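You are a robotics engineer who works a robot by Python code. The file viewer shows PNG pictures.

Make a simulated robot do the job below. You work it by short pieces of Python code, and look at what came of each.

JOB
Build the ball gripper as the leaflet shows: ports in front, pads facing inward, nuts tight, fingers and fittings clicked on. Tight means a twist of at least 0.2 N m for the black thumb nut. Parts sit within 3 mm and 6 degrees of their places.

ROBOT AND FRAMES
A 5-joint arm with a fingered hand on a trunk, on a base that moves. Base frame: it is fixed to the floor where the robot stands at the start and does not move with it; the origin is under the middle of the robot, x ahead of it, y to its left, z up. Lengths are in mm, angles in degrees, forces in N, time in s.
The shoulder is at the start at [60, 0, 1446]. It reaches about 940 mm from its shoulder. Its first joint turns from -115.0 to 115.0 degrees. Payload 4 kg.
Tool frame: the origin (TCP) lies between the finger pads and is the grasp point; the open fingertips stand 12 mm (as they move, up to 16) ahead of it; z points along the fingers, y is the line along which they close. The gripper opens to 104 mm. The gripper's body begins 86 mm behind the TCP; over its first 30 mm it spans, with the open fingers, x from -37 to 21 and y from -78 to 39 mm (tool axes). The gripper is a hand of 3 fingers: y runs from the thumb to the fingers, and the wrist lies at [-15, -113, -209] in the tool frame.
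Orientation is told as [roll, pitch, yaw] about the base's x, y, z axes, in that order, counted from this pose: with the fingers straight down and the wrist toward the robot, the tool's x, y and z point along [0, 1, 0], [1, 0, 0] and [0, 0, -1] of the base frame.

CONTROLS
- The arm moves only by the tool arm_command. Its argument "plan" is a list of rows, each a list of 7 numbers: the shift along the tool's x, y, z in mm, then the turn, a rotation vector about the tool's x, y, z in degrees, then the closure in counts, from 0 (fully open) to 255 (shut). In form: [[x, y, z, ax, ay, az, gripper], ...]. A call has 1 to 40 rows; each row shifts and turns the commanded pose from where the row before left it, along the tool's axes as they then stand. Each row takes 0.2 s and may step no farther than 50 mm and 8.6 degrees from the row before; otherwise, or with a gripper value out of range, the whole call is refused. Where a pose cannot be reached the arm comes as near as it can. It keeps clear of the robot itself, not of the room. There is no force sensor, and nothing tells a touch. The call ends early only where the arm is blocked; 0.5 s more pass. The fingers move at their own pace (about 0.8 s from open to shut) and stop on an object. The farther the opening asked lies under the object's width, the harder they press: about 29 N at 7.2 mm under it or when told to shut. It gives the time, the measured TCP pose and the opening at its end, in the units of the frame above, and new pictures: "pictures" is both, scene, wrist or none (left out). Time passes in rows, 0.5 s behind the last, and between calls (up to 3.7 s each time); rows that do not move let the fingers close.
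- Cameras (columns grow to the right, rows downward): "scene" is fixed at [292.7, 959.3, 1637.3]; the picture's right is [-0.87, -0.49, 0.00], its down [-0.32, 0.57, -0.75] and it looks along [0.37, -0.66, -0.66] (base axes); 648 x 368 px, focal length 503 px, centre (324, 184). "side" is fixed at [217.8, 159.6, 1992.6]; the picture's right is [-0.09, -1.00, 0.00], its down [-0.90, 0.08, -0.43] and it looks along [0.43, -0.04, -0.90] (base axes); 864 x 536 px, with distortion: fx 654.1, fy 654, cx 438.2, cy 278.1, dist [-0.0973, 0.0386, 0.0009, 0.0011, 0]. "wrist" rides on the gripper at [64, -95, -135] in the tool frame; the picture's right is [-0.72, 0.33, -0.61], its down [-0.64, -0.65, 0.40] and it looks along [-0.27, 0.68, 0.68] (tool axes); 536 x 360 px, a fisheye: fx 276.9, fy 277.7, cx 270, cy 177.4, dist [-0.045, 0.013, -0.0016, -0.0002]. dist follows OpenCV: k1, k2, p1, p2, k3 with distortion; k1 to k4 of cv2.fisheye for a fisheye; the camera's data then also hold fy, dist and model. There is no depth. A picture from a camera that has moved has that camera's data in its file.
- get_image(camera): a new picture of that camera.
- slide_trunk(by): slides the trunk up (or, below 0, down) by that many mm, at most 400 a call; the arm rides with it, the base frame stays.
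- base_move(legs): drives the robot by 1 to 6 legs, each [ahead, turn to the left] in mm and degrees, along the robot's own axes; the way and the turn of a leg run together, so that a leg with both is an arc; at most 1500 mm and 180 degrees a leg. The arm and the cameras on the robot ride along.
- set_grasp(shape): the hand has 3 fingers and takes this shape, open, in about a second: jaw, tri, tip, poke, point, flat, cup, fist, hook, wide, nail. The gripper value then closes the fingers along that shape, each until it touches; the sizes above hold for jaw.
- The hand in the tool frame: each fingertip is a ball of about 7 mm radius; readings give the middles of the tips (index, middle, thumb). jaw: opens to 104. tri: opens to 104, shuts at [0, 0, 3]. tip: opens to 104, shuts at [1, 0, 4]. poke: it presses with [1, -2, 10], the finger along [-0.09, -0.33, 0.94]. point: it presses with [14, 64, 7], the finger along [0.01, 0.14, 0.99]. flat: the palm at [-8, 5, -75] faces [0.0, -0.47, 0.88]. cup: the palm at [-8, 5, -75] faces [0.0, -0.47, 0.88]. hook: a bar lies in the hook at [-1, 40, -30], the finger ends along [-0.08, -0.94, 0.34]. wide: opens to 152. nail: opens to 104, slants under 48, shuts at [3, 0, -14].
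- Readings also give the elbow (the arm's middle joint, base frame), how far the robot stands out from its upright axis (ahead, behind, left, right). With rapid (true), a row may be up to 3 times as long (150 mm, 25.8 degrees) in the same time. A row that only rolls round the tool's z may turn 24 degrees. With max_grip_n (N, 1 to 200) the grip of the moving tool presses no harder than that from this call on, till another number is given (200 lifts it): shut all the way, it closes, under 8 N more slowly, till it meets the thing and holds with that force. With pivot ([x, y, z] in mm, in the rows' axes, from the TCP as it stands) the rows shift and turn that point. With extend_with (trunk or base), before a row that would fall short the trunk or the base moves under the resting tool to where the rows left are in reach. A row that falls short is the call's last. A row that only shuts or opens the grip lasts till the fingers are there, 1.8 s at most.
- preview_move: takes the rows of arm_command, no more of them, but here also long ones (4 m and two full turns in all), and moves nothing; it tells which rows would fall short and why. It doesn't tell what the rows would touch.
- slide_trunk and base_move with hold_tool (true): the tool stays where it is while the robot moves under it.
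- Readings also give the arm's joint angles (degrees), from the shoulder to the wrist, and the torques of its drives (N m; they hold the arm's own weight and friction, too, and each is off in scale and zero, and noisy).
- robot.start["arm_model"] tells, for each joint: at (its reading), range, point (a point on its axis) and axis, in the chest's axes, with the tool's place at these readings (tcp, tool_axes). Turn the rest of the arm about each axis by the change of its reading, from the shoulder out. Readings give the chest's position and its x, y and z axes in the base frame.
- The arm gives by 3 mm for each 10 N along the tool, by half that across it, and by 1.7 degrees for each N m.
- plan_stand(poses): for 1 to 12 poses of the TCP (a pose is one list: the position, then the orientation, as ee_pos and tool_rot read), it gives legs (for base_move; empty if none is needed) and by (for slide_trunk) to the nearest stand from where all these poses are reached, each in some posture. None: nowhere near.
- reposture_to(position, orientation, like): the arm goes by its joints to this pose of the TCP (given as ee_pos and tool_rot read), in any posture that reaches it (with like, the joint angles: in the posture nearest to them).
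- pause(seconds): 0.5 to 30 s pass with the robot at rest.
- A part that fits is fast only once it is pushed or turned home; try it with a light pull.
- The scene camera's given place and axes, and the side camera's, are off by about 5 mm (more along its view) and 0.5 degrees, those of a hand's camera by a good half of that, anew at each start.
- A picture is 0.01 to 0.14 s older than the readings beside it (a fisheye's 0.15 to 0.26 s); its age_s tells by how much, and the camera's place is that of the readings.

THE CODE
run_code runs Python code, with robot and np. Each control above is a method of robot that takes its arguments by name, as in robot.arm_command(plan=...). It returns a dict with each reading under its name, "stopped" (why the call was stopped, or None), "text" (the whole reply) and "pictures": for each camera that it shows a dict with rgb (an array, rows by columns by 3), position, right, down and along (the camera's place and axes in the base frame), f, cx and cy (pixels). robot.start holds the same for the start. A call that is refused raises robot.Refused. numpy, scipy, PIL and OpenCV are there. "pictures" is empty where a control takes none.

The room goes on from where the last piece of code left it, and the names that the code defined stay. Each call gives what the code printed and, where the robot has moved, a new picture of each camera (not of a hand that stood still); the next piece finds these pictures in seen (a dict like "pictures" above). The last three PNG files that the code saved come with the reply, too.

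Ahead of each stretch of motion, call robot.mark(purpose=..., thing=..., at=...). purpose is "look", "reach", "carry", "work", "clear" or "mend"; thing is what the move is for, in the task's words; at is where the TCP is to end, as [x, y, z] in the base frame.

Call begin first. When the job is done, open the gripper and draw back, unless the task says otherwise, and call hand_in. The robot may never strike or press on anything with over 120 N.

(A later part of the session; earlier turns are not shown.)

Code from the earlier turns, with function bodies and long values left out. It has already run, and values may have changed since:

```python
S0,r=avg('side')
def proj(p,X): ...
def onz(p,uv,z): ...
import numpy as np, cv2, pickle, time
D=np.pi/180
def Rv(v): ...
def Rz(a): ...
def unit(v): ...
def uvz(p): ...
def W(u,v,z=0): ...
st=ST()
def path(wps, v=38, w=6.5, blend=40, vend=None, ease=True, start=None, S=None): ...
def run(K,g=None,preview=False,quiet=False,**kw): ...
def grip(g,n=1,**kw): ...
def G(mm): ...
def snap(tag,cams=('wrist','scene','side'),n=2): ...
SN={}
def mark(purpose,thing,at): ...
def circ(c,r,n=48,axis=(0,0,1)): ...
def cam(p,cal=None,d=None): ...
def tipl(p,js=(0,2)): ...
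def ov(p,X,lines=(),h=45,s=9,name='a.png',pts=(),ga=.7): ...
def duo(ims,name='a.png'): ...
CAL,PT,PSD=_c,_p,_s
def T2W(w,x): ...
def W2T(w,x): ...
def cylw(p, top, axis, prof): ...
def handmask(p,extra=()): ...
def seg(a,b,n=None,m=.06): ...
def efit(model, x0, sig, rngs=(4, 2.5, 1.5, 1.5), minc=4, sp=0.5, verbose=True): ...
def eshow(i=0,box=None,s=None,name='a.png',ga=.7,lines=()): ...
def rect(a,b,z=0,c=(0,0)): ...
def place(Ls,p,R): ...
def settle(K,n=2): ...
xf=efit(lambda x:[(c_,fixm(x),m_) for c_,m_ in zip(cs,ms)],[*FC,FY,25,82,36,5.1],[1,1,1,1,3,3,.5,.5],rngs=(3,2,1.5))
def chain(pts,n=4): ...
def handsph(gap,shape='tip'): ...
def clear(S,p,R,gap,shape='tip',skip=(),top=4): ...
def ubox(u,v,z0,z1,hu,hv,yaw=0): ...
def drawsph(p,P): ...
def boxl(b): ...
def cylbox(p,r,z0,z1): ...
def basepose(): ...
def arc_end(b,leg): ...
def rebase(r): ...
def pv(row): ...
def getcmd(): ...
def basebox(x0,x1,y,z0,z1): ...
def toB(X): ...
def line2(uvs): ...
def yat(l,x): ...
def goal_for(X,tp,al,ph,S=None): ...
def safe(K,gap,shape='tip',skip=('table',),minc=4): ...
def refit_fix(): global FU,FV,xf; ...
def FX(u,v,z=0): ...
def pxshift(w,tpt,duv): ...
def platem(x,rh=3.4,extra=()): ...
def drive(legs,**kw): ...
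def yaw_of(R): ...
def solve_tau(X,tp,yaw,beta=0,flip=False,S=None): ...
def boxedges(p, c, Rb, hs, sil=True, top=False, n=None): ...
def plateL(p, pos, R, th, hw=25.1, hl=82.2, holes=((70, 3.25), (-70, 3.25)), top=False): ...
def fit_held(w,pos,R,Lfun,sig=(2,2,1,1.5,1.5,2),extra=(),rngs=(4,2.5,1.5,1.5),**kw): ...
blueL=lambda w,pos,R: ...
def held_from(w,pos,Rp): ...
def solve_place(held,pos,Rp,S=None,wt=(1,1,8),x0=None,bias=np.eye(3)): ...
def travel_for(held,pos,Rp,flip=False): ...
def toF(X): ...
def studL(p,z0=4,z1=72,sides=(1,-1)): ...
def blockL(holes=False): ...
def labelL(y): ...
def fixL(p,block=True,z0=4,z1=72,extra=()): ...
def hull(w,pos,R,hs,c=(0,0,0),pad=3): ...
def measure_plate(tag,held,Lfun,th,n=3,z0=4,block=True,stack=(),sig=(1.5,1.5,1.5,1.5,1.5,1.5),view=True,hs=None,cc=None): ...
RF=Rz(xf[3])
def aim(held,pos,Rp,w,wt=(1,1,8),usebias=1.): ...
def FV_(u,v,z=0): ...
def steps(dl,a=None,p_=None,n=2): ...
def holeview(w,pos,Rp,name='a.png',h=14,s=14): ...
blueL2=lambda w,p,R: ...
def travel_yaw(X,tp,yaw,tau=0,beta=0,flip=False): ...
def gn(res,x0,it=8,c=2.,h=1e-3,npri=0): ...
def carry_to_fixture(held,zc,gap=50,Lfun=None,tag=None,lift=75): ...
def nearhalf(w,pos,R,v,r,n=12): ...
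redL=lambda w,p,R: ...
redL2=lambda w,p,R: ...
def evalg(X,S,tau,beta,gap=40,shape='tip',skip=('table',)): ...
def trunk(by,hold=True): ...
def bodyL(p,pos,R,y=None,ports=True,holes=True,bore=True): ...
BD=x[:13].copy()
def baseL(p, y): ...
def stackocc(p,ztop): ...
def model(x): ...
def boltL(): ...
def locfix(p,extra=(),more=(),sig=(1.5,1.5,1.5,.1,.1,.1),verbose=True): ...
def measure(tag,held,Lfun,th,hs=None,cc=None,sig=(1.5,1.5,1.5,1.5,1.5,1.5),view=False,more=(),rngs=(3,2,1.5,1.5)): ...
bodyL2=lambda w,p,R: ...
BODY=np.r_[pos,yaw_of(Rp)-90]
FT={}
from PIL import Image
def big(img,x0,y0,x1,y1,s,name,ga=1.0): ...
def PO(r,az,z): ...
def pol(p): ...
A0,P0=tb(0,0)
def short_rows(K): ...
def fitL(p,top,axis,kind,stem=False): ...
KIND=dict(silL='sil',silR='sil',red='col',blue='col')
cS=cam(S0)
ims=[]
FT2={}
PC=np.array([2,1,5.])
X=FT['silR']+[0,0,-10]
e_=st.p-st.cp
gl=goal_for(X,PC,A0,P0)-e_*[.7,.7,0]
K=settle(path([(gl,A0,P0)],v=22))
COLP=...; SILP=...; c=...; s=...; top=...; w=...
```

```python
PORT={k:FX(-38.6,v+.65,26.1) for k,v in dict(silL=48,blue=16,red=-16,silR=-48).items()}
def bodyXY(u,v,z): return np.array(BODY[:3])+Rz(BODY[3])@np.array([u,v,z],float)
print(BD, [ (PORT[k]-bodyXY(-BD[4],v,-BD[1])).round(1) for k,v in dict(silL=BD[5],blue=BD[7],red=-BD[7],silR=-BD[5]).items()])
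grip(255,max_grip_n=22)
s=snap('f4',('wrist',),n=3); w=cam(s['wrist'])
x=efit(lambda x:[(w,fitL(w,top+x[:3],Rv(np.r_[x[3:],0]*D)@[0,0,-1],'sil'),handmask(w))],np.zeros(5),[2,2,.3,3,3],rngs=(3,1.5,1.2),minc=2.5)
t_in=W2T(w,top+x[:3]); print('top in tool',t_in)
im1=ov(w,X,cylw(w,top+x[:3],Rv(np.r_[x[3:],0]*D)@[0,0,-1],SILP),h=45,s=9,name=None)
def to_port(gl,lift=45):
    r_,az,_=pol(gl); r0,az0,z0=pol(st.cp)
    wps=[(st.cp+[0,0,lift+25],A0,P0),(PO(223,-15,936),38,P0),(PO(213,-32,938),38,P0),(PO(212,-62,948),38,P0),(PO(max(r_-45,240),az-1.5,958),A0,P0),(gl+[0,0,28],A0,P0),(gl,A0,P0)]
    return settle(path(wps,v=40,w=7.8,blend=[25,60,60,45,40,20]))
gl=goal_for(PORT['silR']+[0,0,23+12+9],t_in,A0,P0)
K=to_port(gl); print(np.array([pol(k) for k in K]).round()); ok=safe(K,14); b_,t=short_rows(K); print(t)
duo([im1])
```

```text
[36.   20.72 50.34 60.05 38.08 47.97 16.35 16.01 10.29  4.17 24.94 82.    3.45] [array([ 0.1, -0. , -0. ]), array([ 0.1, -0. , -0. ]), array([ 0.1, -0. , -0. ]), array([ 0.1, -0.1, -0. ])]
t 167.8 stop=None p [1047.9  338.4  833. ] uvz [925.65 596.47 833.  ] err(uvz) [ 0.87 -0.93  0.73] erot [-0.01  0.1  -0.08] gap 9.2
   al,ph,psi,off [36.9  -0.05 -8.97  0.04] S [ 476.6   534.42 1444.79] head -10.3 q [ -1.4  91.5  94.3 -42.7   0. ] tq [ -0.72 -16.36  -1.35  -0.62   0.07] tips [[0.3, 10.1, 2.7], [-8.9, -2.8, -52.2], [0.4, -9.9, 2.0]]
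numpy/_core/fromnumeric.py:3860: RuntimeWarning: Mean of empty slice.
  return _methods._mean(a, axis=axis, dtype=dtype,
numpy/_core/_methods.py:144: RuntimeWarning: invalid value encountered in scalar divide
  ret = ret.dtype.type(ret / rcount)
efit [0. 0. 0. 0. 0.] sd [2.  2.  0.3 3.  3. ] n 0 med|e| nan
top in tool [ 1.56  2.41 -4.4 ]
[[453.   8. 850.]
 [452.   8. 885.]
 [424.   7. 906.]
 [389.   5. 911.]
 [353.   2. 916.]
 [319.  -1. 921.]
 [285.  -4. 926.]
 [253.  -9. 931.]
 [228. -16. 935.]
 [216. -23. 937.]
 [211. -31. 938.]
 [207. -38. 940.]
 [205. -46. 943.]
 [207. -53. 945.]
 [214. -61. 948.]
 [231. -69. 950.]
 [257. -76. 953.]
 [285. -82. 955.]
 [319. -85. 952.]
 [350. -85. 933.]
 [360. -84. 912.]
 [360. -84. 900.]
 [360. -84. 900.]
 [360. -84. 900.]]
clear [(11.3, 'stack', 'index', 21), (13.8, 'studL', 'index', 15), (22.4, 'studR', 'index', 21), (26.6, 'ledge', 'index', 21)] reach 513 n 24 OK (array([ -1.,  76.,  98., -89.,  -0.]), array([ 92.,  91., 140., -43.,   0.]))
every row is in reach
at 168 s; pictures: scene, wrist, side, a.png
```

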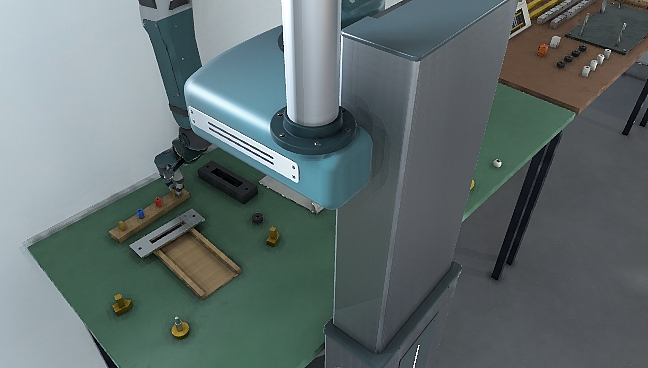

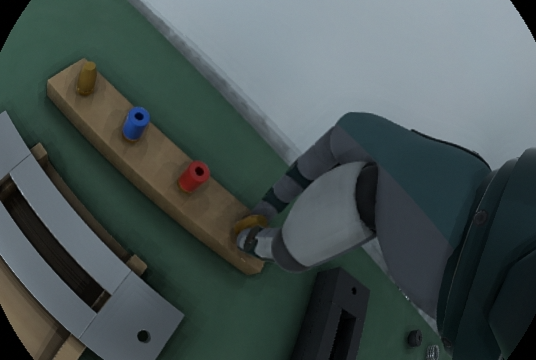

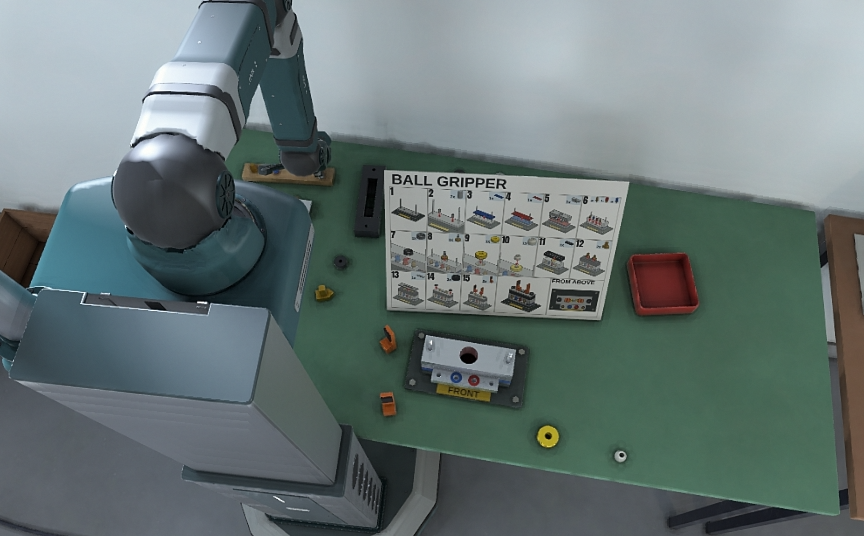

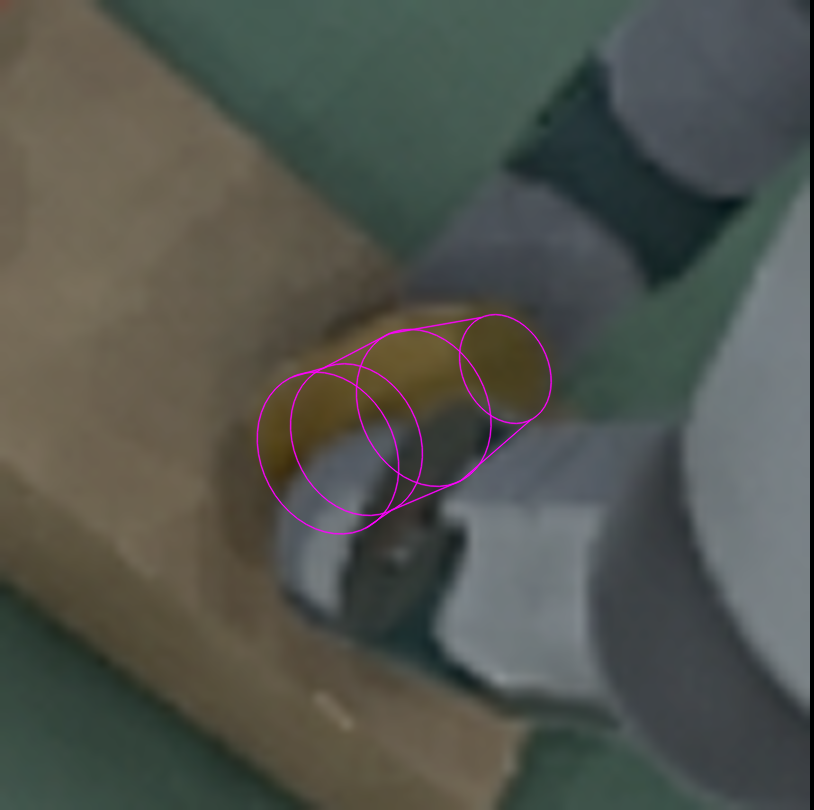

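```python
_hs0=handsph if '_hs0' not in globals() else _hs0
HELD=None
def handsph(gap,shape='tip'):
    P=_hs0(gap,shape)
    if HELD is not None: P['held']=HELD
    return P
HELD=chain([(1.5,2,0,7),(1.5,2,16,7),(1.5,2,28,4.5)])
def to_port(gl,lift=45):
    r_,az,_=pol(gl)
    wps=[(st.cp+[0,0,lift+25],A0,P0),(PO(223,-15,936),38,P0),(PO(213,-32,938),38,P0),(PO(208,-60,942),38,P0),(PO(215,-82,945),A0,P0),(gl+W(-5,0,36),A0,P0),(gl,A0,P0)]
    return settle(path(wps,v=40,w=7.8,blend=[25,60,60,45,35,25]))
K=to_port(gl); ok=safe(K,14); b_,t=short_rows(K); print(t)
if ok and not b_:
    mark('carry','right silencer fitting',gl-[0,0,21])
    run(K)
    s=snap('f5',n=4); w=cam(s['wrist'])
    def portL(w): return [circ(PORT[k],4.17,20) for k in PORT]
    top=T2W(w,t_in)
    duo([ov(w,top+[0,0,-28],cylw(w,top,w['tR'][:,2],SILP+[(23,4),(33,4)])+portL(w),h=45,s=9,name=None),ov(w,top+[0,0,-28],[],h=45,s=9,name=None)])
```

```text
clear [(6.7, 'stack', 'held', 22), (7.1, 'ledge', 'held', 22), (22.4, 'studR', 'index', 22), (22.6, 'studL', 'index', 16)] reach 513 n 25 OK (array([ -1.,  77.,  98., -89.,  -0.]), array([ 92.,  91., 140., -43.,   0.]))
every row is in reach
t 173.2 stop=None p [540.6  39.6 901.1] uvz [512.24 177.27 901.1 ] err(uvz) [0.28 1.23 1.52] erot [ 0.01 -0.1  -0.22] gap 9.4
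   al,ph,psi,off [  37.      0.33 -101.56   -0.12] S [ 476.55  534.2  1444.8 ] head -10.3 q [ 91.4  82.3 119.4 -58.6   0.2] tq [ -0.39 -14.94   0.99  -0.67   0.03] tips [[0.3, 10.1, 2.7], [-7.6, -1.4, -59.2], [0.2, -10.9, 3.0]]
at 173 s; pictures: scene, wrist, side, a.png
```

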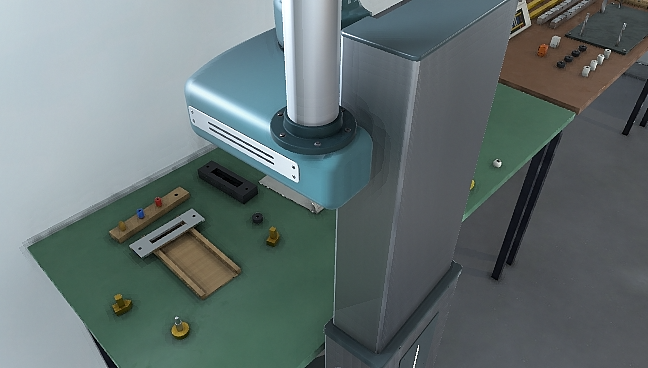

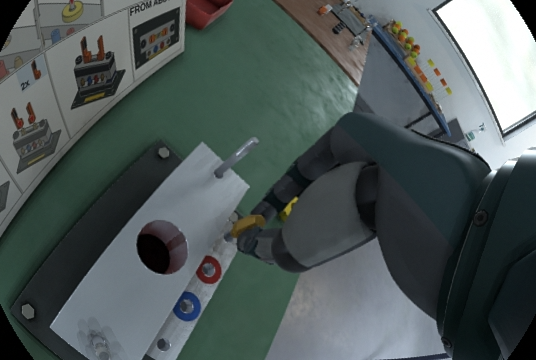

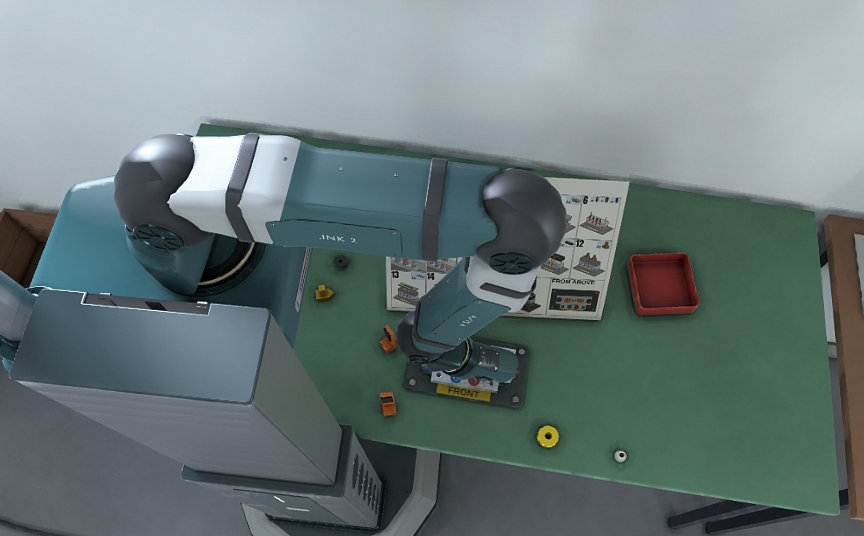

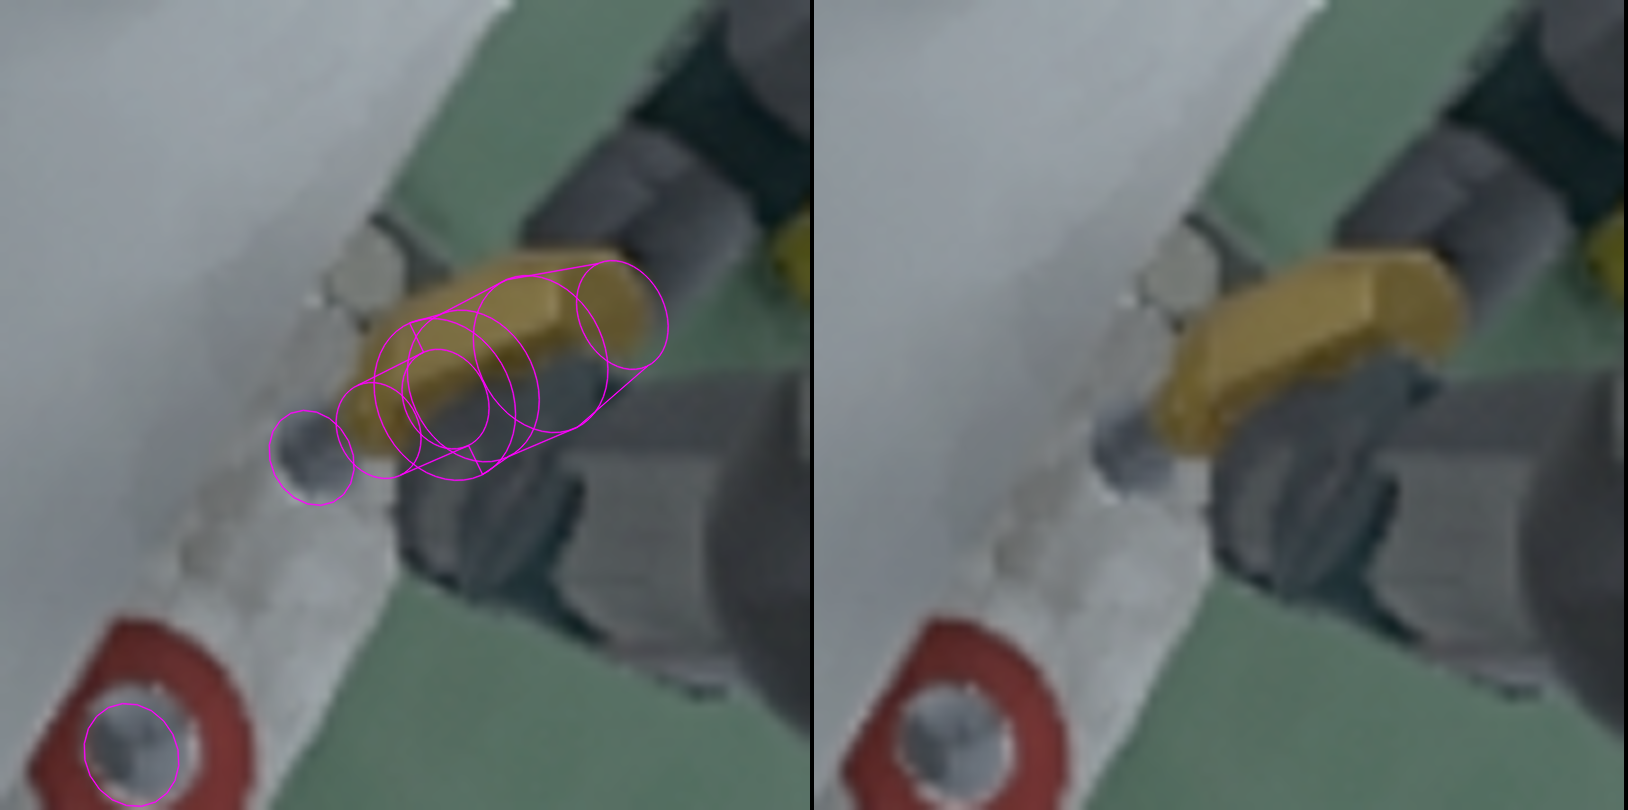

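```python
q_=proj(w,top+[0,0,-28])[0]
THUMB=np.array([(388,560),(392,455),(425,405),(487,367),(543,337),(595,342),(640,365),(810,360),(810,700),(560,660)])/9+q_-45
def rawmask(p,polys):
    m=np.zeros(p['rgb'].shape[:2],np.uint8)
    for poly in polys: cv2.fillPoly(m,[np.round(poly).astype(np.int32)],1)
    return m
def farhalf(p,c_,r,a,sg=1,n=14,half=80):
    # arc of a ring on the side that points along sg*a in the picture
    a=unit(a); n1=unit(np.cross(a,c_-p['position'])); n2=np.cross(a,n1)
    if (proj(p,c_+n2)[0]-proj(p,c_)[0])@(proj(p,c_+a)[0]-proj(p,c_)[0])*sg<0: n2=-n2
    t=np.linspace(-half,half,n)*D; return c_+r*(np.outer(np.cos(t),n2)+np.outer(np.sin(t),n1))
def heldL(w,t,a,kind,Ls=9,rs=3.9):
    top=T2W(w,t); a=w['tR']@unit(a); H={'sil':23,'col':20.5}[kind]
    L=fitL(w,top,a,kind)
    return L+[farhalf(w,top+a*(H+Ls),rs,a,half=95)]
def fit_fit(w,t0,a0,kind,Ls=9,sLs=1.5,rngs=(3,2,1.3,1.3)):
    m=rawmask(w,[THUMB])
    f=lambda x:(t0+x[:3],Rv(np.r_[x[3:5],0]*D)@a0)
    x=efit(lambda x:[(w,heldL(w,*f(x),kind,Ls+x[5]),m)],np.zeros(6),[1.5,1.5,.5,3,3,sLs],rngs=rngs,minc=2.5)
    return f(x)+(Ls+x[5],)
BP=np.array(BODY[:3]); BR=Rz(BODY[3])
def body_curves(w,ports=tuple(PORT),bore=True):
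    L=[l*[BD[10]/25,BD[11]/82,1] for l in rect(25,82)]+([circ([0,0,0],BD[6],40)] if bore else [])
    L=place(L,BP,BR)
    for k in ports:
        L.append(circ(PORT[k],BD[9],16))
        if k in('red','blue'): L.append(circ(PORT[k],BD[8],28))
    return L
def locbody(p,ports,extra=(),verbose=True,bore=True):
    p.pop('d',None); c_=cam(p)
    m1=handmask(p,list(extra)); m2=handmask(p,list(extra)+[hull(c_,BP,BR,[25,82,18],(0,0,-18),pad=1.)])
    La=body_curves(c_,(),bore); Lb=body_curves(c_,ports)[len(body_curves(c_,())):]+place(boltL(),xf[:3],RF)
    p['d']=efit(lambda d:[(cam(p,None,d),La,m1),(cam(p,None,d),Lb,m2)],np.zeros(6),(1.5,1.5,1.5,.1,.1,.1),rngs=(3,2,1.5,1.5),verbose=verbose)
    return cam(p)
def fitmask(w,t,a): return cv2.convexHull(proj(w,np.vstack(cylw(w,T2W(w,t),w['tR']@a,[(0,7.5),(21,8),(32,5)]))).astype(np.float32))[:,0]
t2,a2,Ls=fit_fit(w,t_in,np.array([0,0,1.]),'sil'); i1=eshow(0,box=(205,195,285,265),s=10,name=None)
print(t2,a2,Ls)
w=locbody(s['wrist'],PORT,[fitmask(w,t2,a2)])
tip_=T2W(w,t2+a2*(23+Ls)); print('tip-port',toF(tip_)-toF(PORT['silR']),'axis',RF.T@w['tR']@a2,'true-cmd',toF(w['tp'])-toF(st.cp))
duo([i1,ov(w,tip_,portL(w)+[circ(PORT['red'],BD[8])]+cylw(w,T2W(w,t2),w['tR']@a2,SILP+[(23,3.9),(23+Ls,3.9)]),h=45,s=9,name=None)])
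eshow(0,name='b.png')
```

```text
efit [ 1.87 -0.09  0.01 -1.03 -0.71 -0.7 ] sd [0.23 0.36 0.46 1.13 0.74 1.02] n 58 med|e| 0.26
[ 3.43  2.32 -4.39] [-0.01  0.02  1.  ] 8.297543150292487
efit [ 0.3   0.95 -0.7  -0.06  0.01 -0.03] sd [0.05 0.06 0.11 0.05 0.06 0.03] n 312 med|e| 0.14
tip-port [ 1.88  1.8  13.52] axis [-0.01 -0.02 -1.  ] true-cmd [0.33 2.23 0.81]
at 173 s; pictures: a.png, b.png
```

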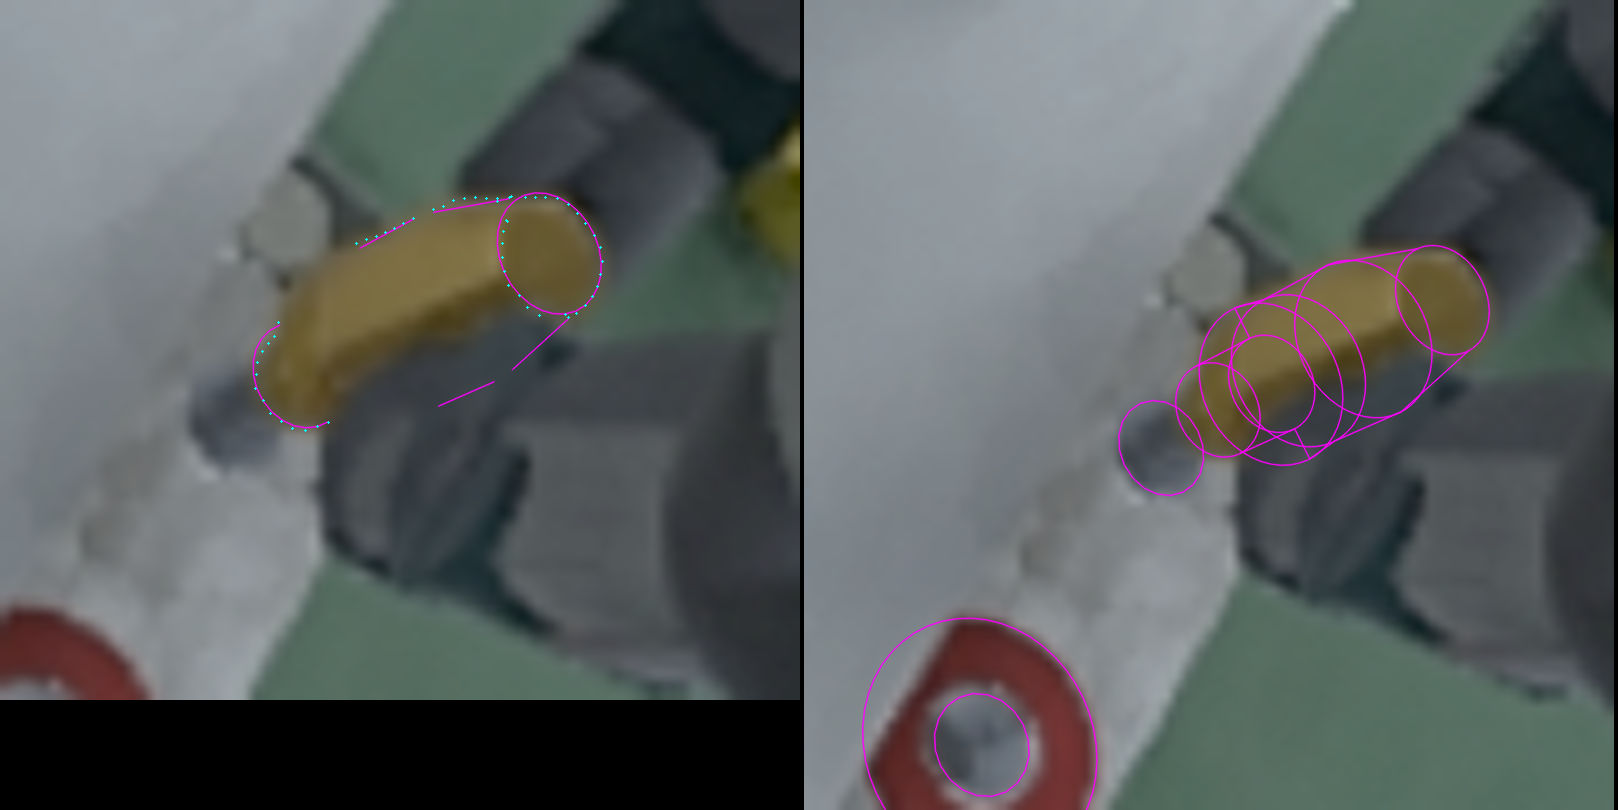

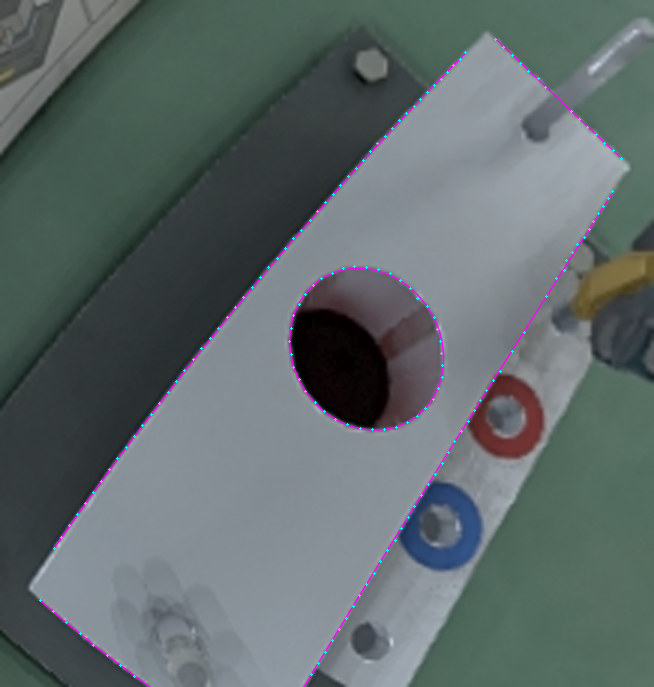

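```python
def meas_fit(tag,k,t,a,Ls,ports,view=True,sLs=.3):
    s=snap(tag,('wrist',),n=3); w=cam(s['wrist']); kind=KIND[k]; H={'sil':23,'col':20.5}[kind]
    t2,a2,Ls2=fit_fit(w,t,a,kind,Ls,sLs)
    w=locbody(s['wrist'],ports,[fitmask(w,t2,a2)])
    tip_=T2W(w,t2+a2*(H+Ls2)); e=toF(tip_)-toF(PORT[k])
    print('in tool',t2,a2,Ls2,'\ntip-port',e,'axis',RF.T@w['tR']@a2,'top-port',toF(T2W(w,t2))-toF(PORT[k]),'true-cmd',toF(w['tp'])-toF(st.cp),'tq6',st.tq[5])
    if view: duo([ov(w,T2W(w,t2+a2*18),portL(w)+cylw(w,T2W(w,t2),w['tR']@a2,(SILP if kind=='sil' else COLP)+[(H,3.9),(H+Ls2,3.9)]),h=36,s=11,name=None),ov(w,T2W(w,t2+a2*18),[],h=36,s=11,name=None)])
    return w,t2,a2,Ls2,e
run(steps([(-1.6,-1.2,-6),(-2.5,-1.8,-10.5)]))
w,t2,a2,Ls,e=meas_fit('f6','silR',t2,a2,Ls,['red','blue','silL'])
```

```text
t 174.1 stop=None p [537.5  38.  890.3] uvz [509.66 174.93 890.3 ] err(uvz) [0.19 0.69 1.22] erot [-0.01  0.11  0.19] gap 9.4
   al,ph,psi,off [  37.     -0.16 -102.02   -0.  ] S [ 476.55  534.2  1444.8 ] head -10.3 q [ 91.9  83.9 117.6 -58.4  -0.2] tq [ -0.28 -14.49   0.83  -0.65   0.03] tips [[1.0, 9.8, 3.1], [-7.6, -1.4, -59.2], [0.2, -10.9, 3.0]]
efit [ 0.54 -0.23 -0.09  0.07  0.78  0.  ] sd [0.23 0.37 0.46 0.54 0.45 0.29] n 57 med|e| 0.30
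efit [-0.06  1.3   0.69 -0.1   0.03 -0.19] sd [0.04 0.06 0.1  0.05 0.05 0.03] n 305 med|e| 0.16
in tool [ 3.97  2.1  -4.48] [0.   0.02 1.  ] 8.298596967252282 
tip-port [-0.29 -0.01  4.18] axis [ 0.   -0.02 -1.  ] top-port [-0.31  0.57 35.48] true-cmd [-0.19  1.94  1.9 ] tq6 -0.65
at 174 s; pictures: scene, wrist, side, a.png
```

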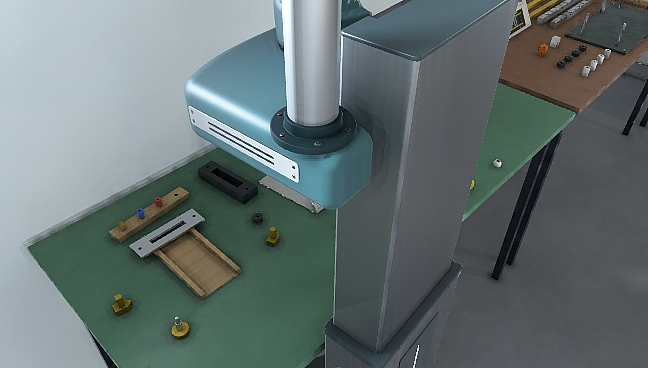

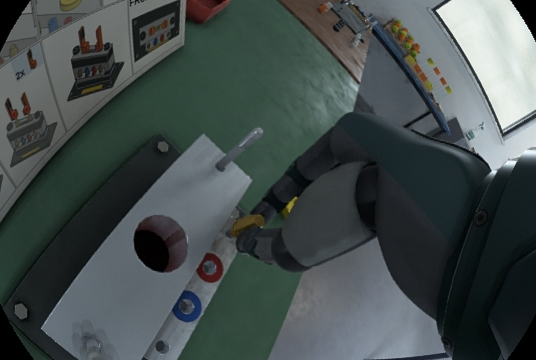

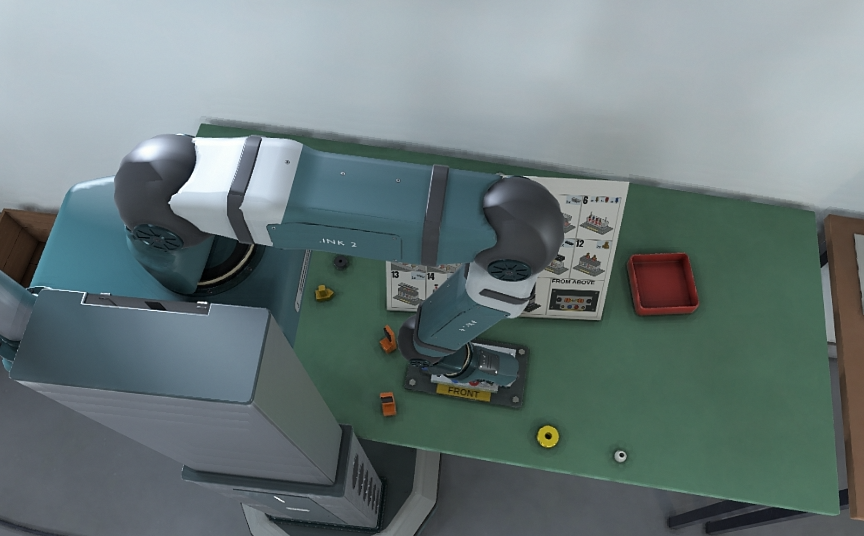

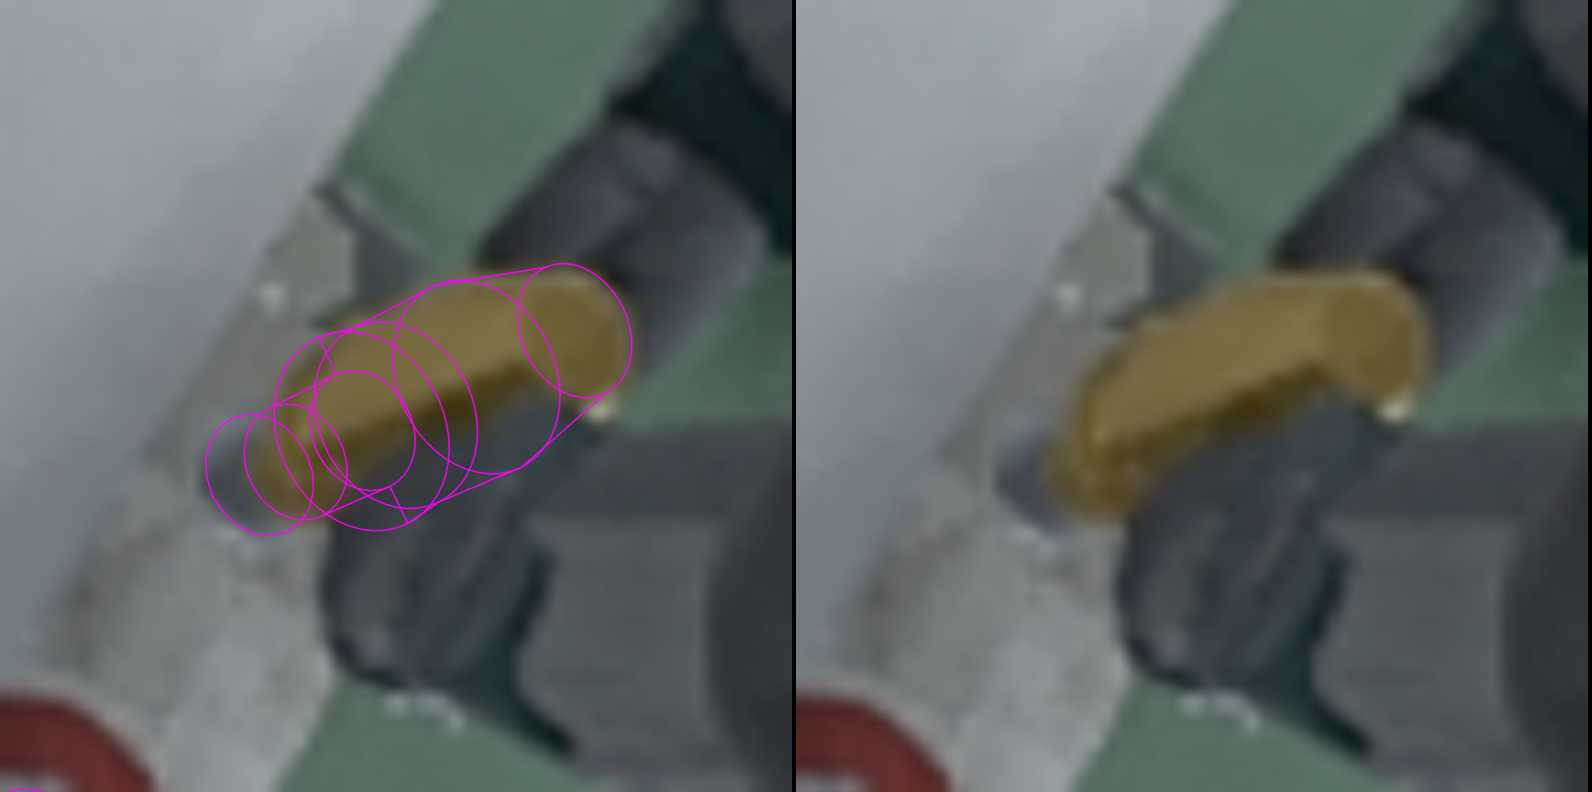

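```python
run(steps([(0,0,-3),(0,0,-6),(0,0,-9)],n=1))
if st.tq[5]<-0.2: run(steps([(0,0,-2.5),(0,0,-5)],n=2))
w,t3,a3,Ls,e=meas_fit('f7','silR',t2,a2,Ls,['red','blue','silL'])
```

```text
t 175.4 stop=None p [537.6  37.3 883.7] uvz [509.93 174.28 883.7 ] err(uvz) [0.47 0.04 3.62] erot [-0.11  0.1   0.19] gap 9.8
   al,ph,psi,off [  37.1    -0.06 -101.9    -0.08] S [ 476.25  534.53 1444.81] head -10.3 q [ 91.9  85.1 116.2 -58.4  -0.2] tq [ -0.8  -11.73   0.94   0.09   0.  ] tips [[4.3, 11.4, 3.9], [-7.7, -2.4, -57.7], [-0.1, -9.0, 2.2]]
efit [-0.45  1.68 -0.23  2.45 -0.09  0.03] sd [0.23 0.37 0.46 0.56 0.47 0.29] n 61 med|e| 0.32
efit [-0.13  2.14 -0.06 -0.07 -0.   -0.22] sd [0.04 0.05 0.1  0.05 0.05 0.03] n 300 med|e| 0.19
in tool [ 3.52  3.78 -4.71] [-0.   -0.03  1.  ] 8.328560742926852 
tip-port [-0.77 -0.27 -2.95] axis [-0.    0.02 -1.  ] top-port [-0.69 -0.99 28.37] true-cmd [-0.21  2.08  3.55] tq6 0.09
at 175 s; pictures: scene, wrist, side, a.png
```

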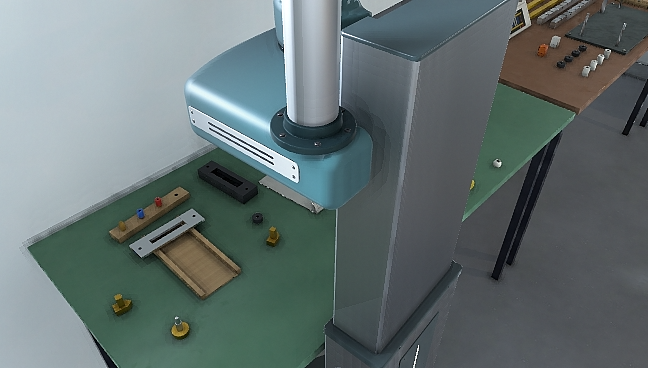

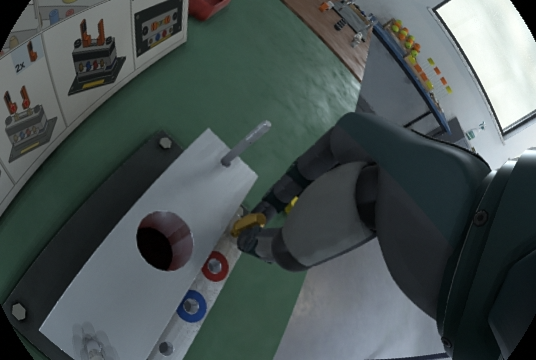

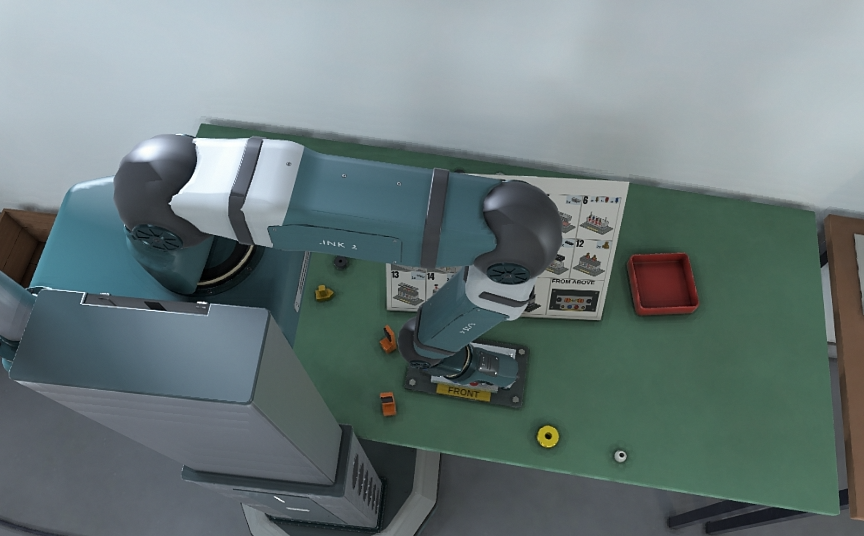

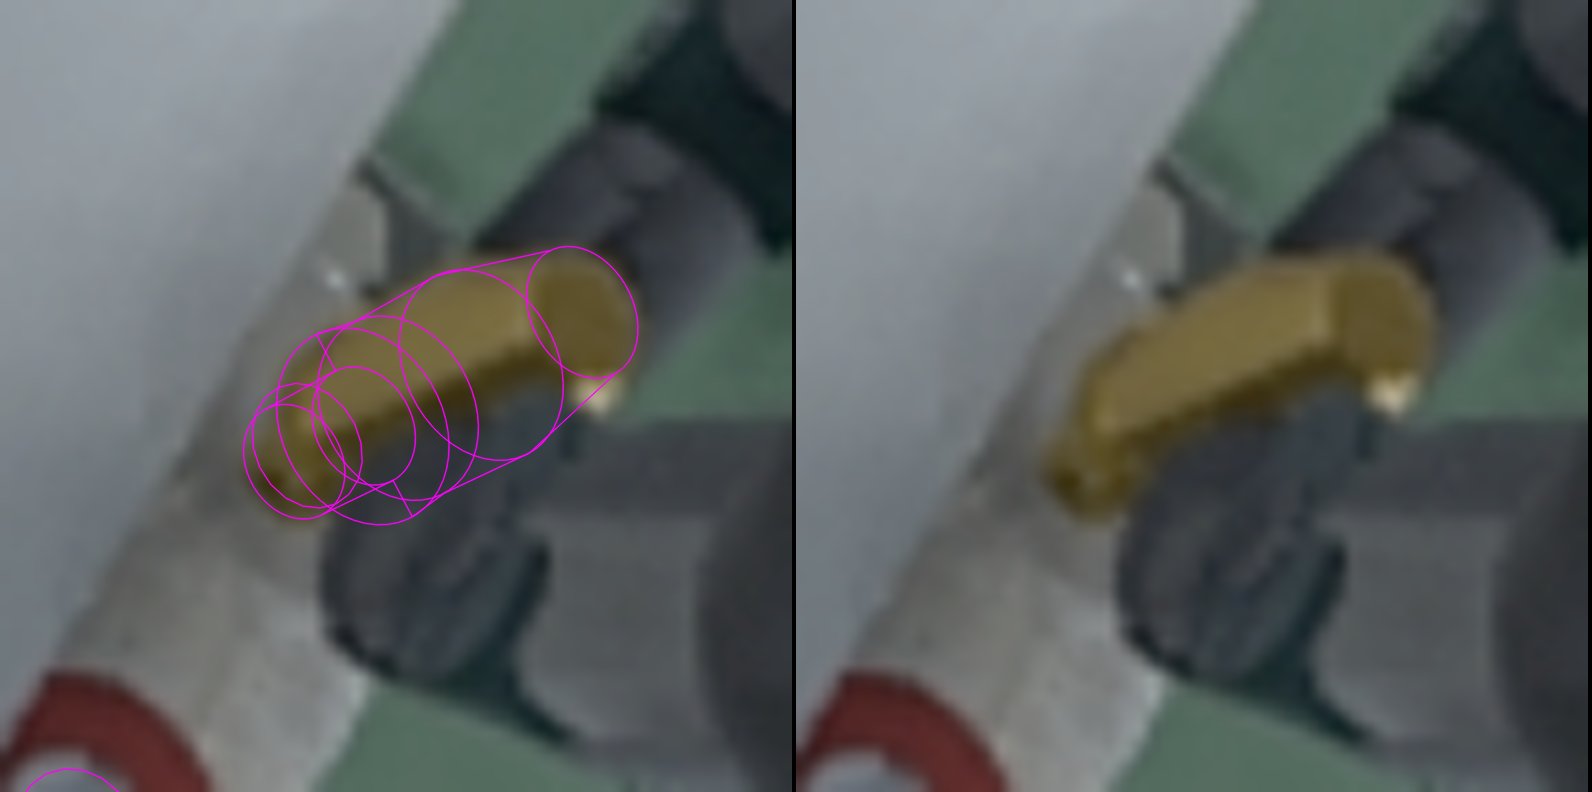

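```python
run(steps([(0.2,0.2,-2),(0.4,0.4,-4.5)],n=2))
w,t3,a3,Ls,e=meas_fit('f8','silR',t3,a3,Ls,['red','blue','silL'])
```

```text
t 176.3 stop=None p [537.9  37.8 881.9] uvz [510.09 174.84 881.9 ] err(uvz) [0.23 0.2  6.32] erot [-0.2   0.03  0.02] gap 9.4
   al,ph,psi,off [  37.2    -0.05 -102.06    0.04] S [ 476.98  534.1  1445.62] head -10.3 q [ 91.7  85.5 115.8 -58.5   0. ] tq [-1.22 -9.16  1.56  1.16 -0.02] tips [[1.7, 11.3, 3.1], [-7.7, -2.4, -57.7], [-0.9, -8.0, 1.6]]
efit [-0.28  1.8  -0.44  4.02  4.23  0.17] sd [0.22 0.38 0.46 0.68 0.49 0.29] n 61 med|e| 0.33
efit [ 0.14  0.85  0.02 -0.11  0.11 -0.1 ] sd [0.04 0.06 0.1  0.05 0.06 0.03] n 291 med|e| 0.21
in tool [ 3.24  5.58 -5.14] [ 0.07 -0.1   0.99] 8.50138511126653 
tip-port [ 2.   -0.46 -4.18] axis [ 0.07  0.09 -0.99] top-port [-0.13 -3.41 27.11] true-cmd [0.15 1.06 6.34] tq6 1.16
at 176 s; pictures: scene, wrist, side, a.png
```

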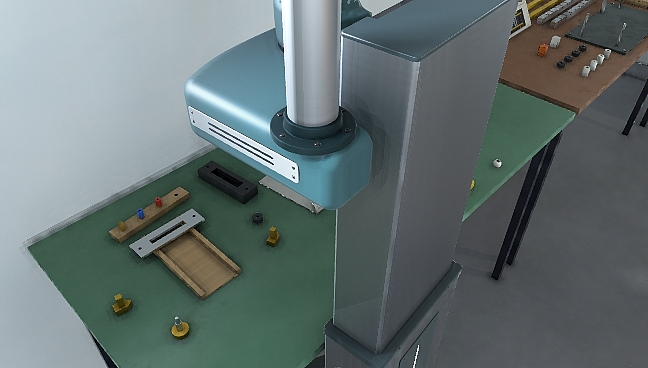

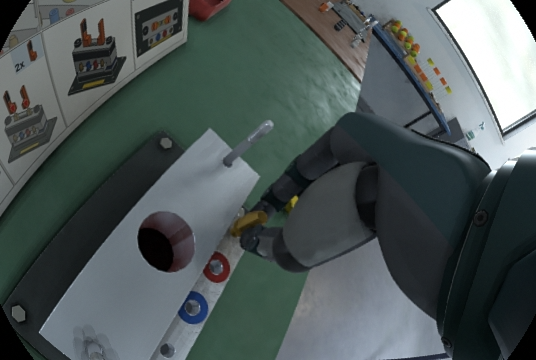

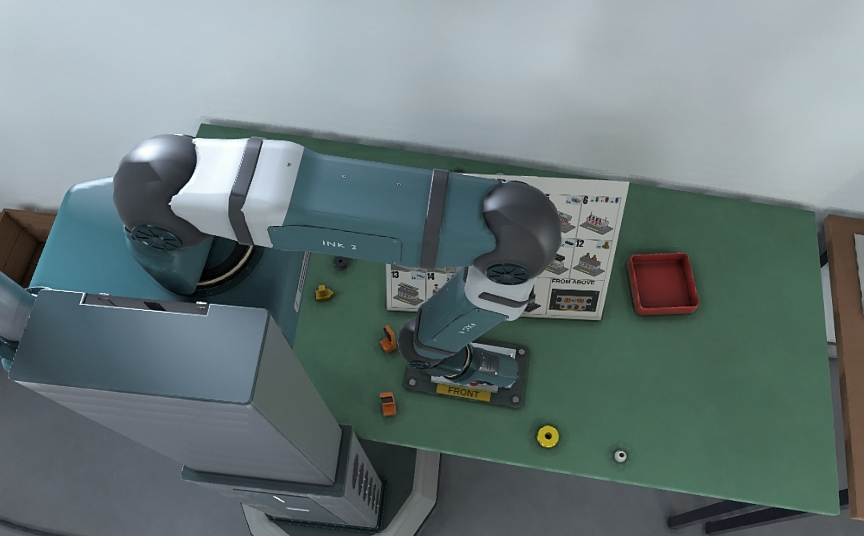

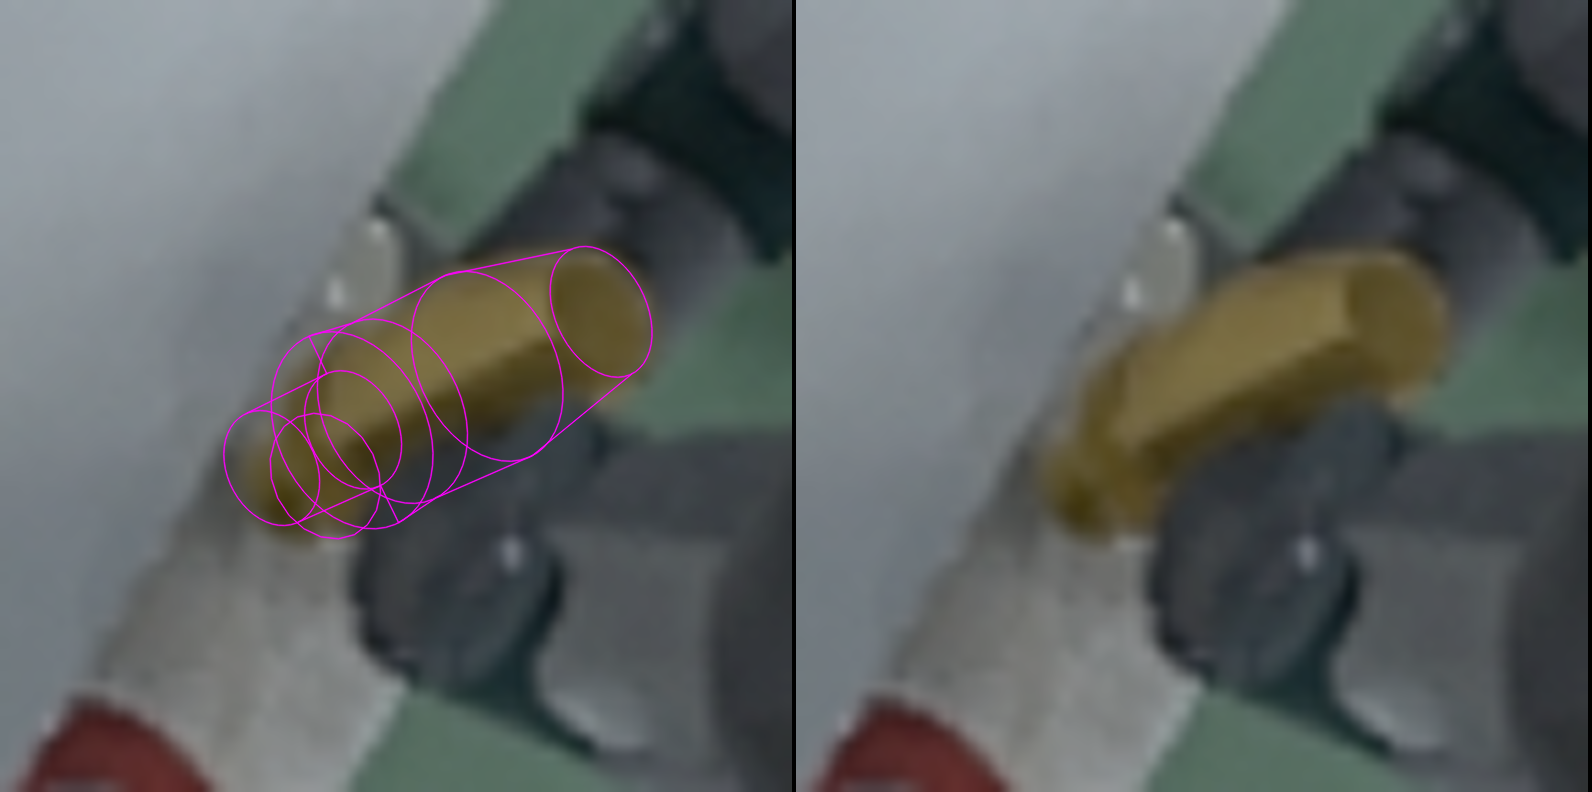

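```python
ims=[];ims2=[]
for tg in ('f5','f6','f7','f8'):
    p=cam(SN[tg]['wrist']); q=proj(p,PORT['silR'])[0]
    cx_,cy_=236,232
    a=p['rgb'][cy_-14:cy_+14,cx_-17:cx_+11].astype(float)
    up=cv2.resize(a,None,fx=14,fy=14,interpolation=cv2.INTER_CUBIC)
    im=np.clip((up-30)*1.9,0,255).astype(np.uint8); im2=im.copy()
    c_=(proj(p,circ(PORT['silR'],4.17,40))-[cx_-17,cy_-14]+.5)*14
    cv2.polylines(im2,[c_.round().astype(np.int32)],True,(255,0,255),1)
    ims.append(im); ims2.append(im2)
Image.fromarray(np.vstack([np.hstack(ims),np.hstack(ims2)])).save('a.png')
# best views of the icons of panel 6
TLp,TRp,BLp,BRp=[PT[k] for k in ('leafTL','leafTR','leafBL','leafBR')]
LP=lambda a,b:(TLp*(1-a)+TRp*a)*(1-b)+(BLp*(1-a)+BRp*a)*b
print(proj(cam(S0),LP(.92,.14)))
res=[]
for tg in SN:
    if 'wrist' in SN[tg]:
        p=cam(SN[tg]['wrist']); q=proj(p,LP(.92,.14))[0]; d_=np.linalg.norm(p['position']-LP(.92,.14))
        if 5<q[0]<530 and 5<q[1]<355 and handmask(SN[tg]['wrist'])[int(q[1]),int(q[0])]==0: res.append((round(d_),tg,q.round()))
print(sorted(res,key=lambda r:r[0])[:6])
```

```text
[[605.26 202.17]]
[(419, 'a1', array([414.,  93.])), (445, 'c10', array([502., 119.])), (446, 'c11', array([502., 118.])), (447, 'd9', array([468., 139.]))]
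at 176 s; pictures: a.png
```

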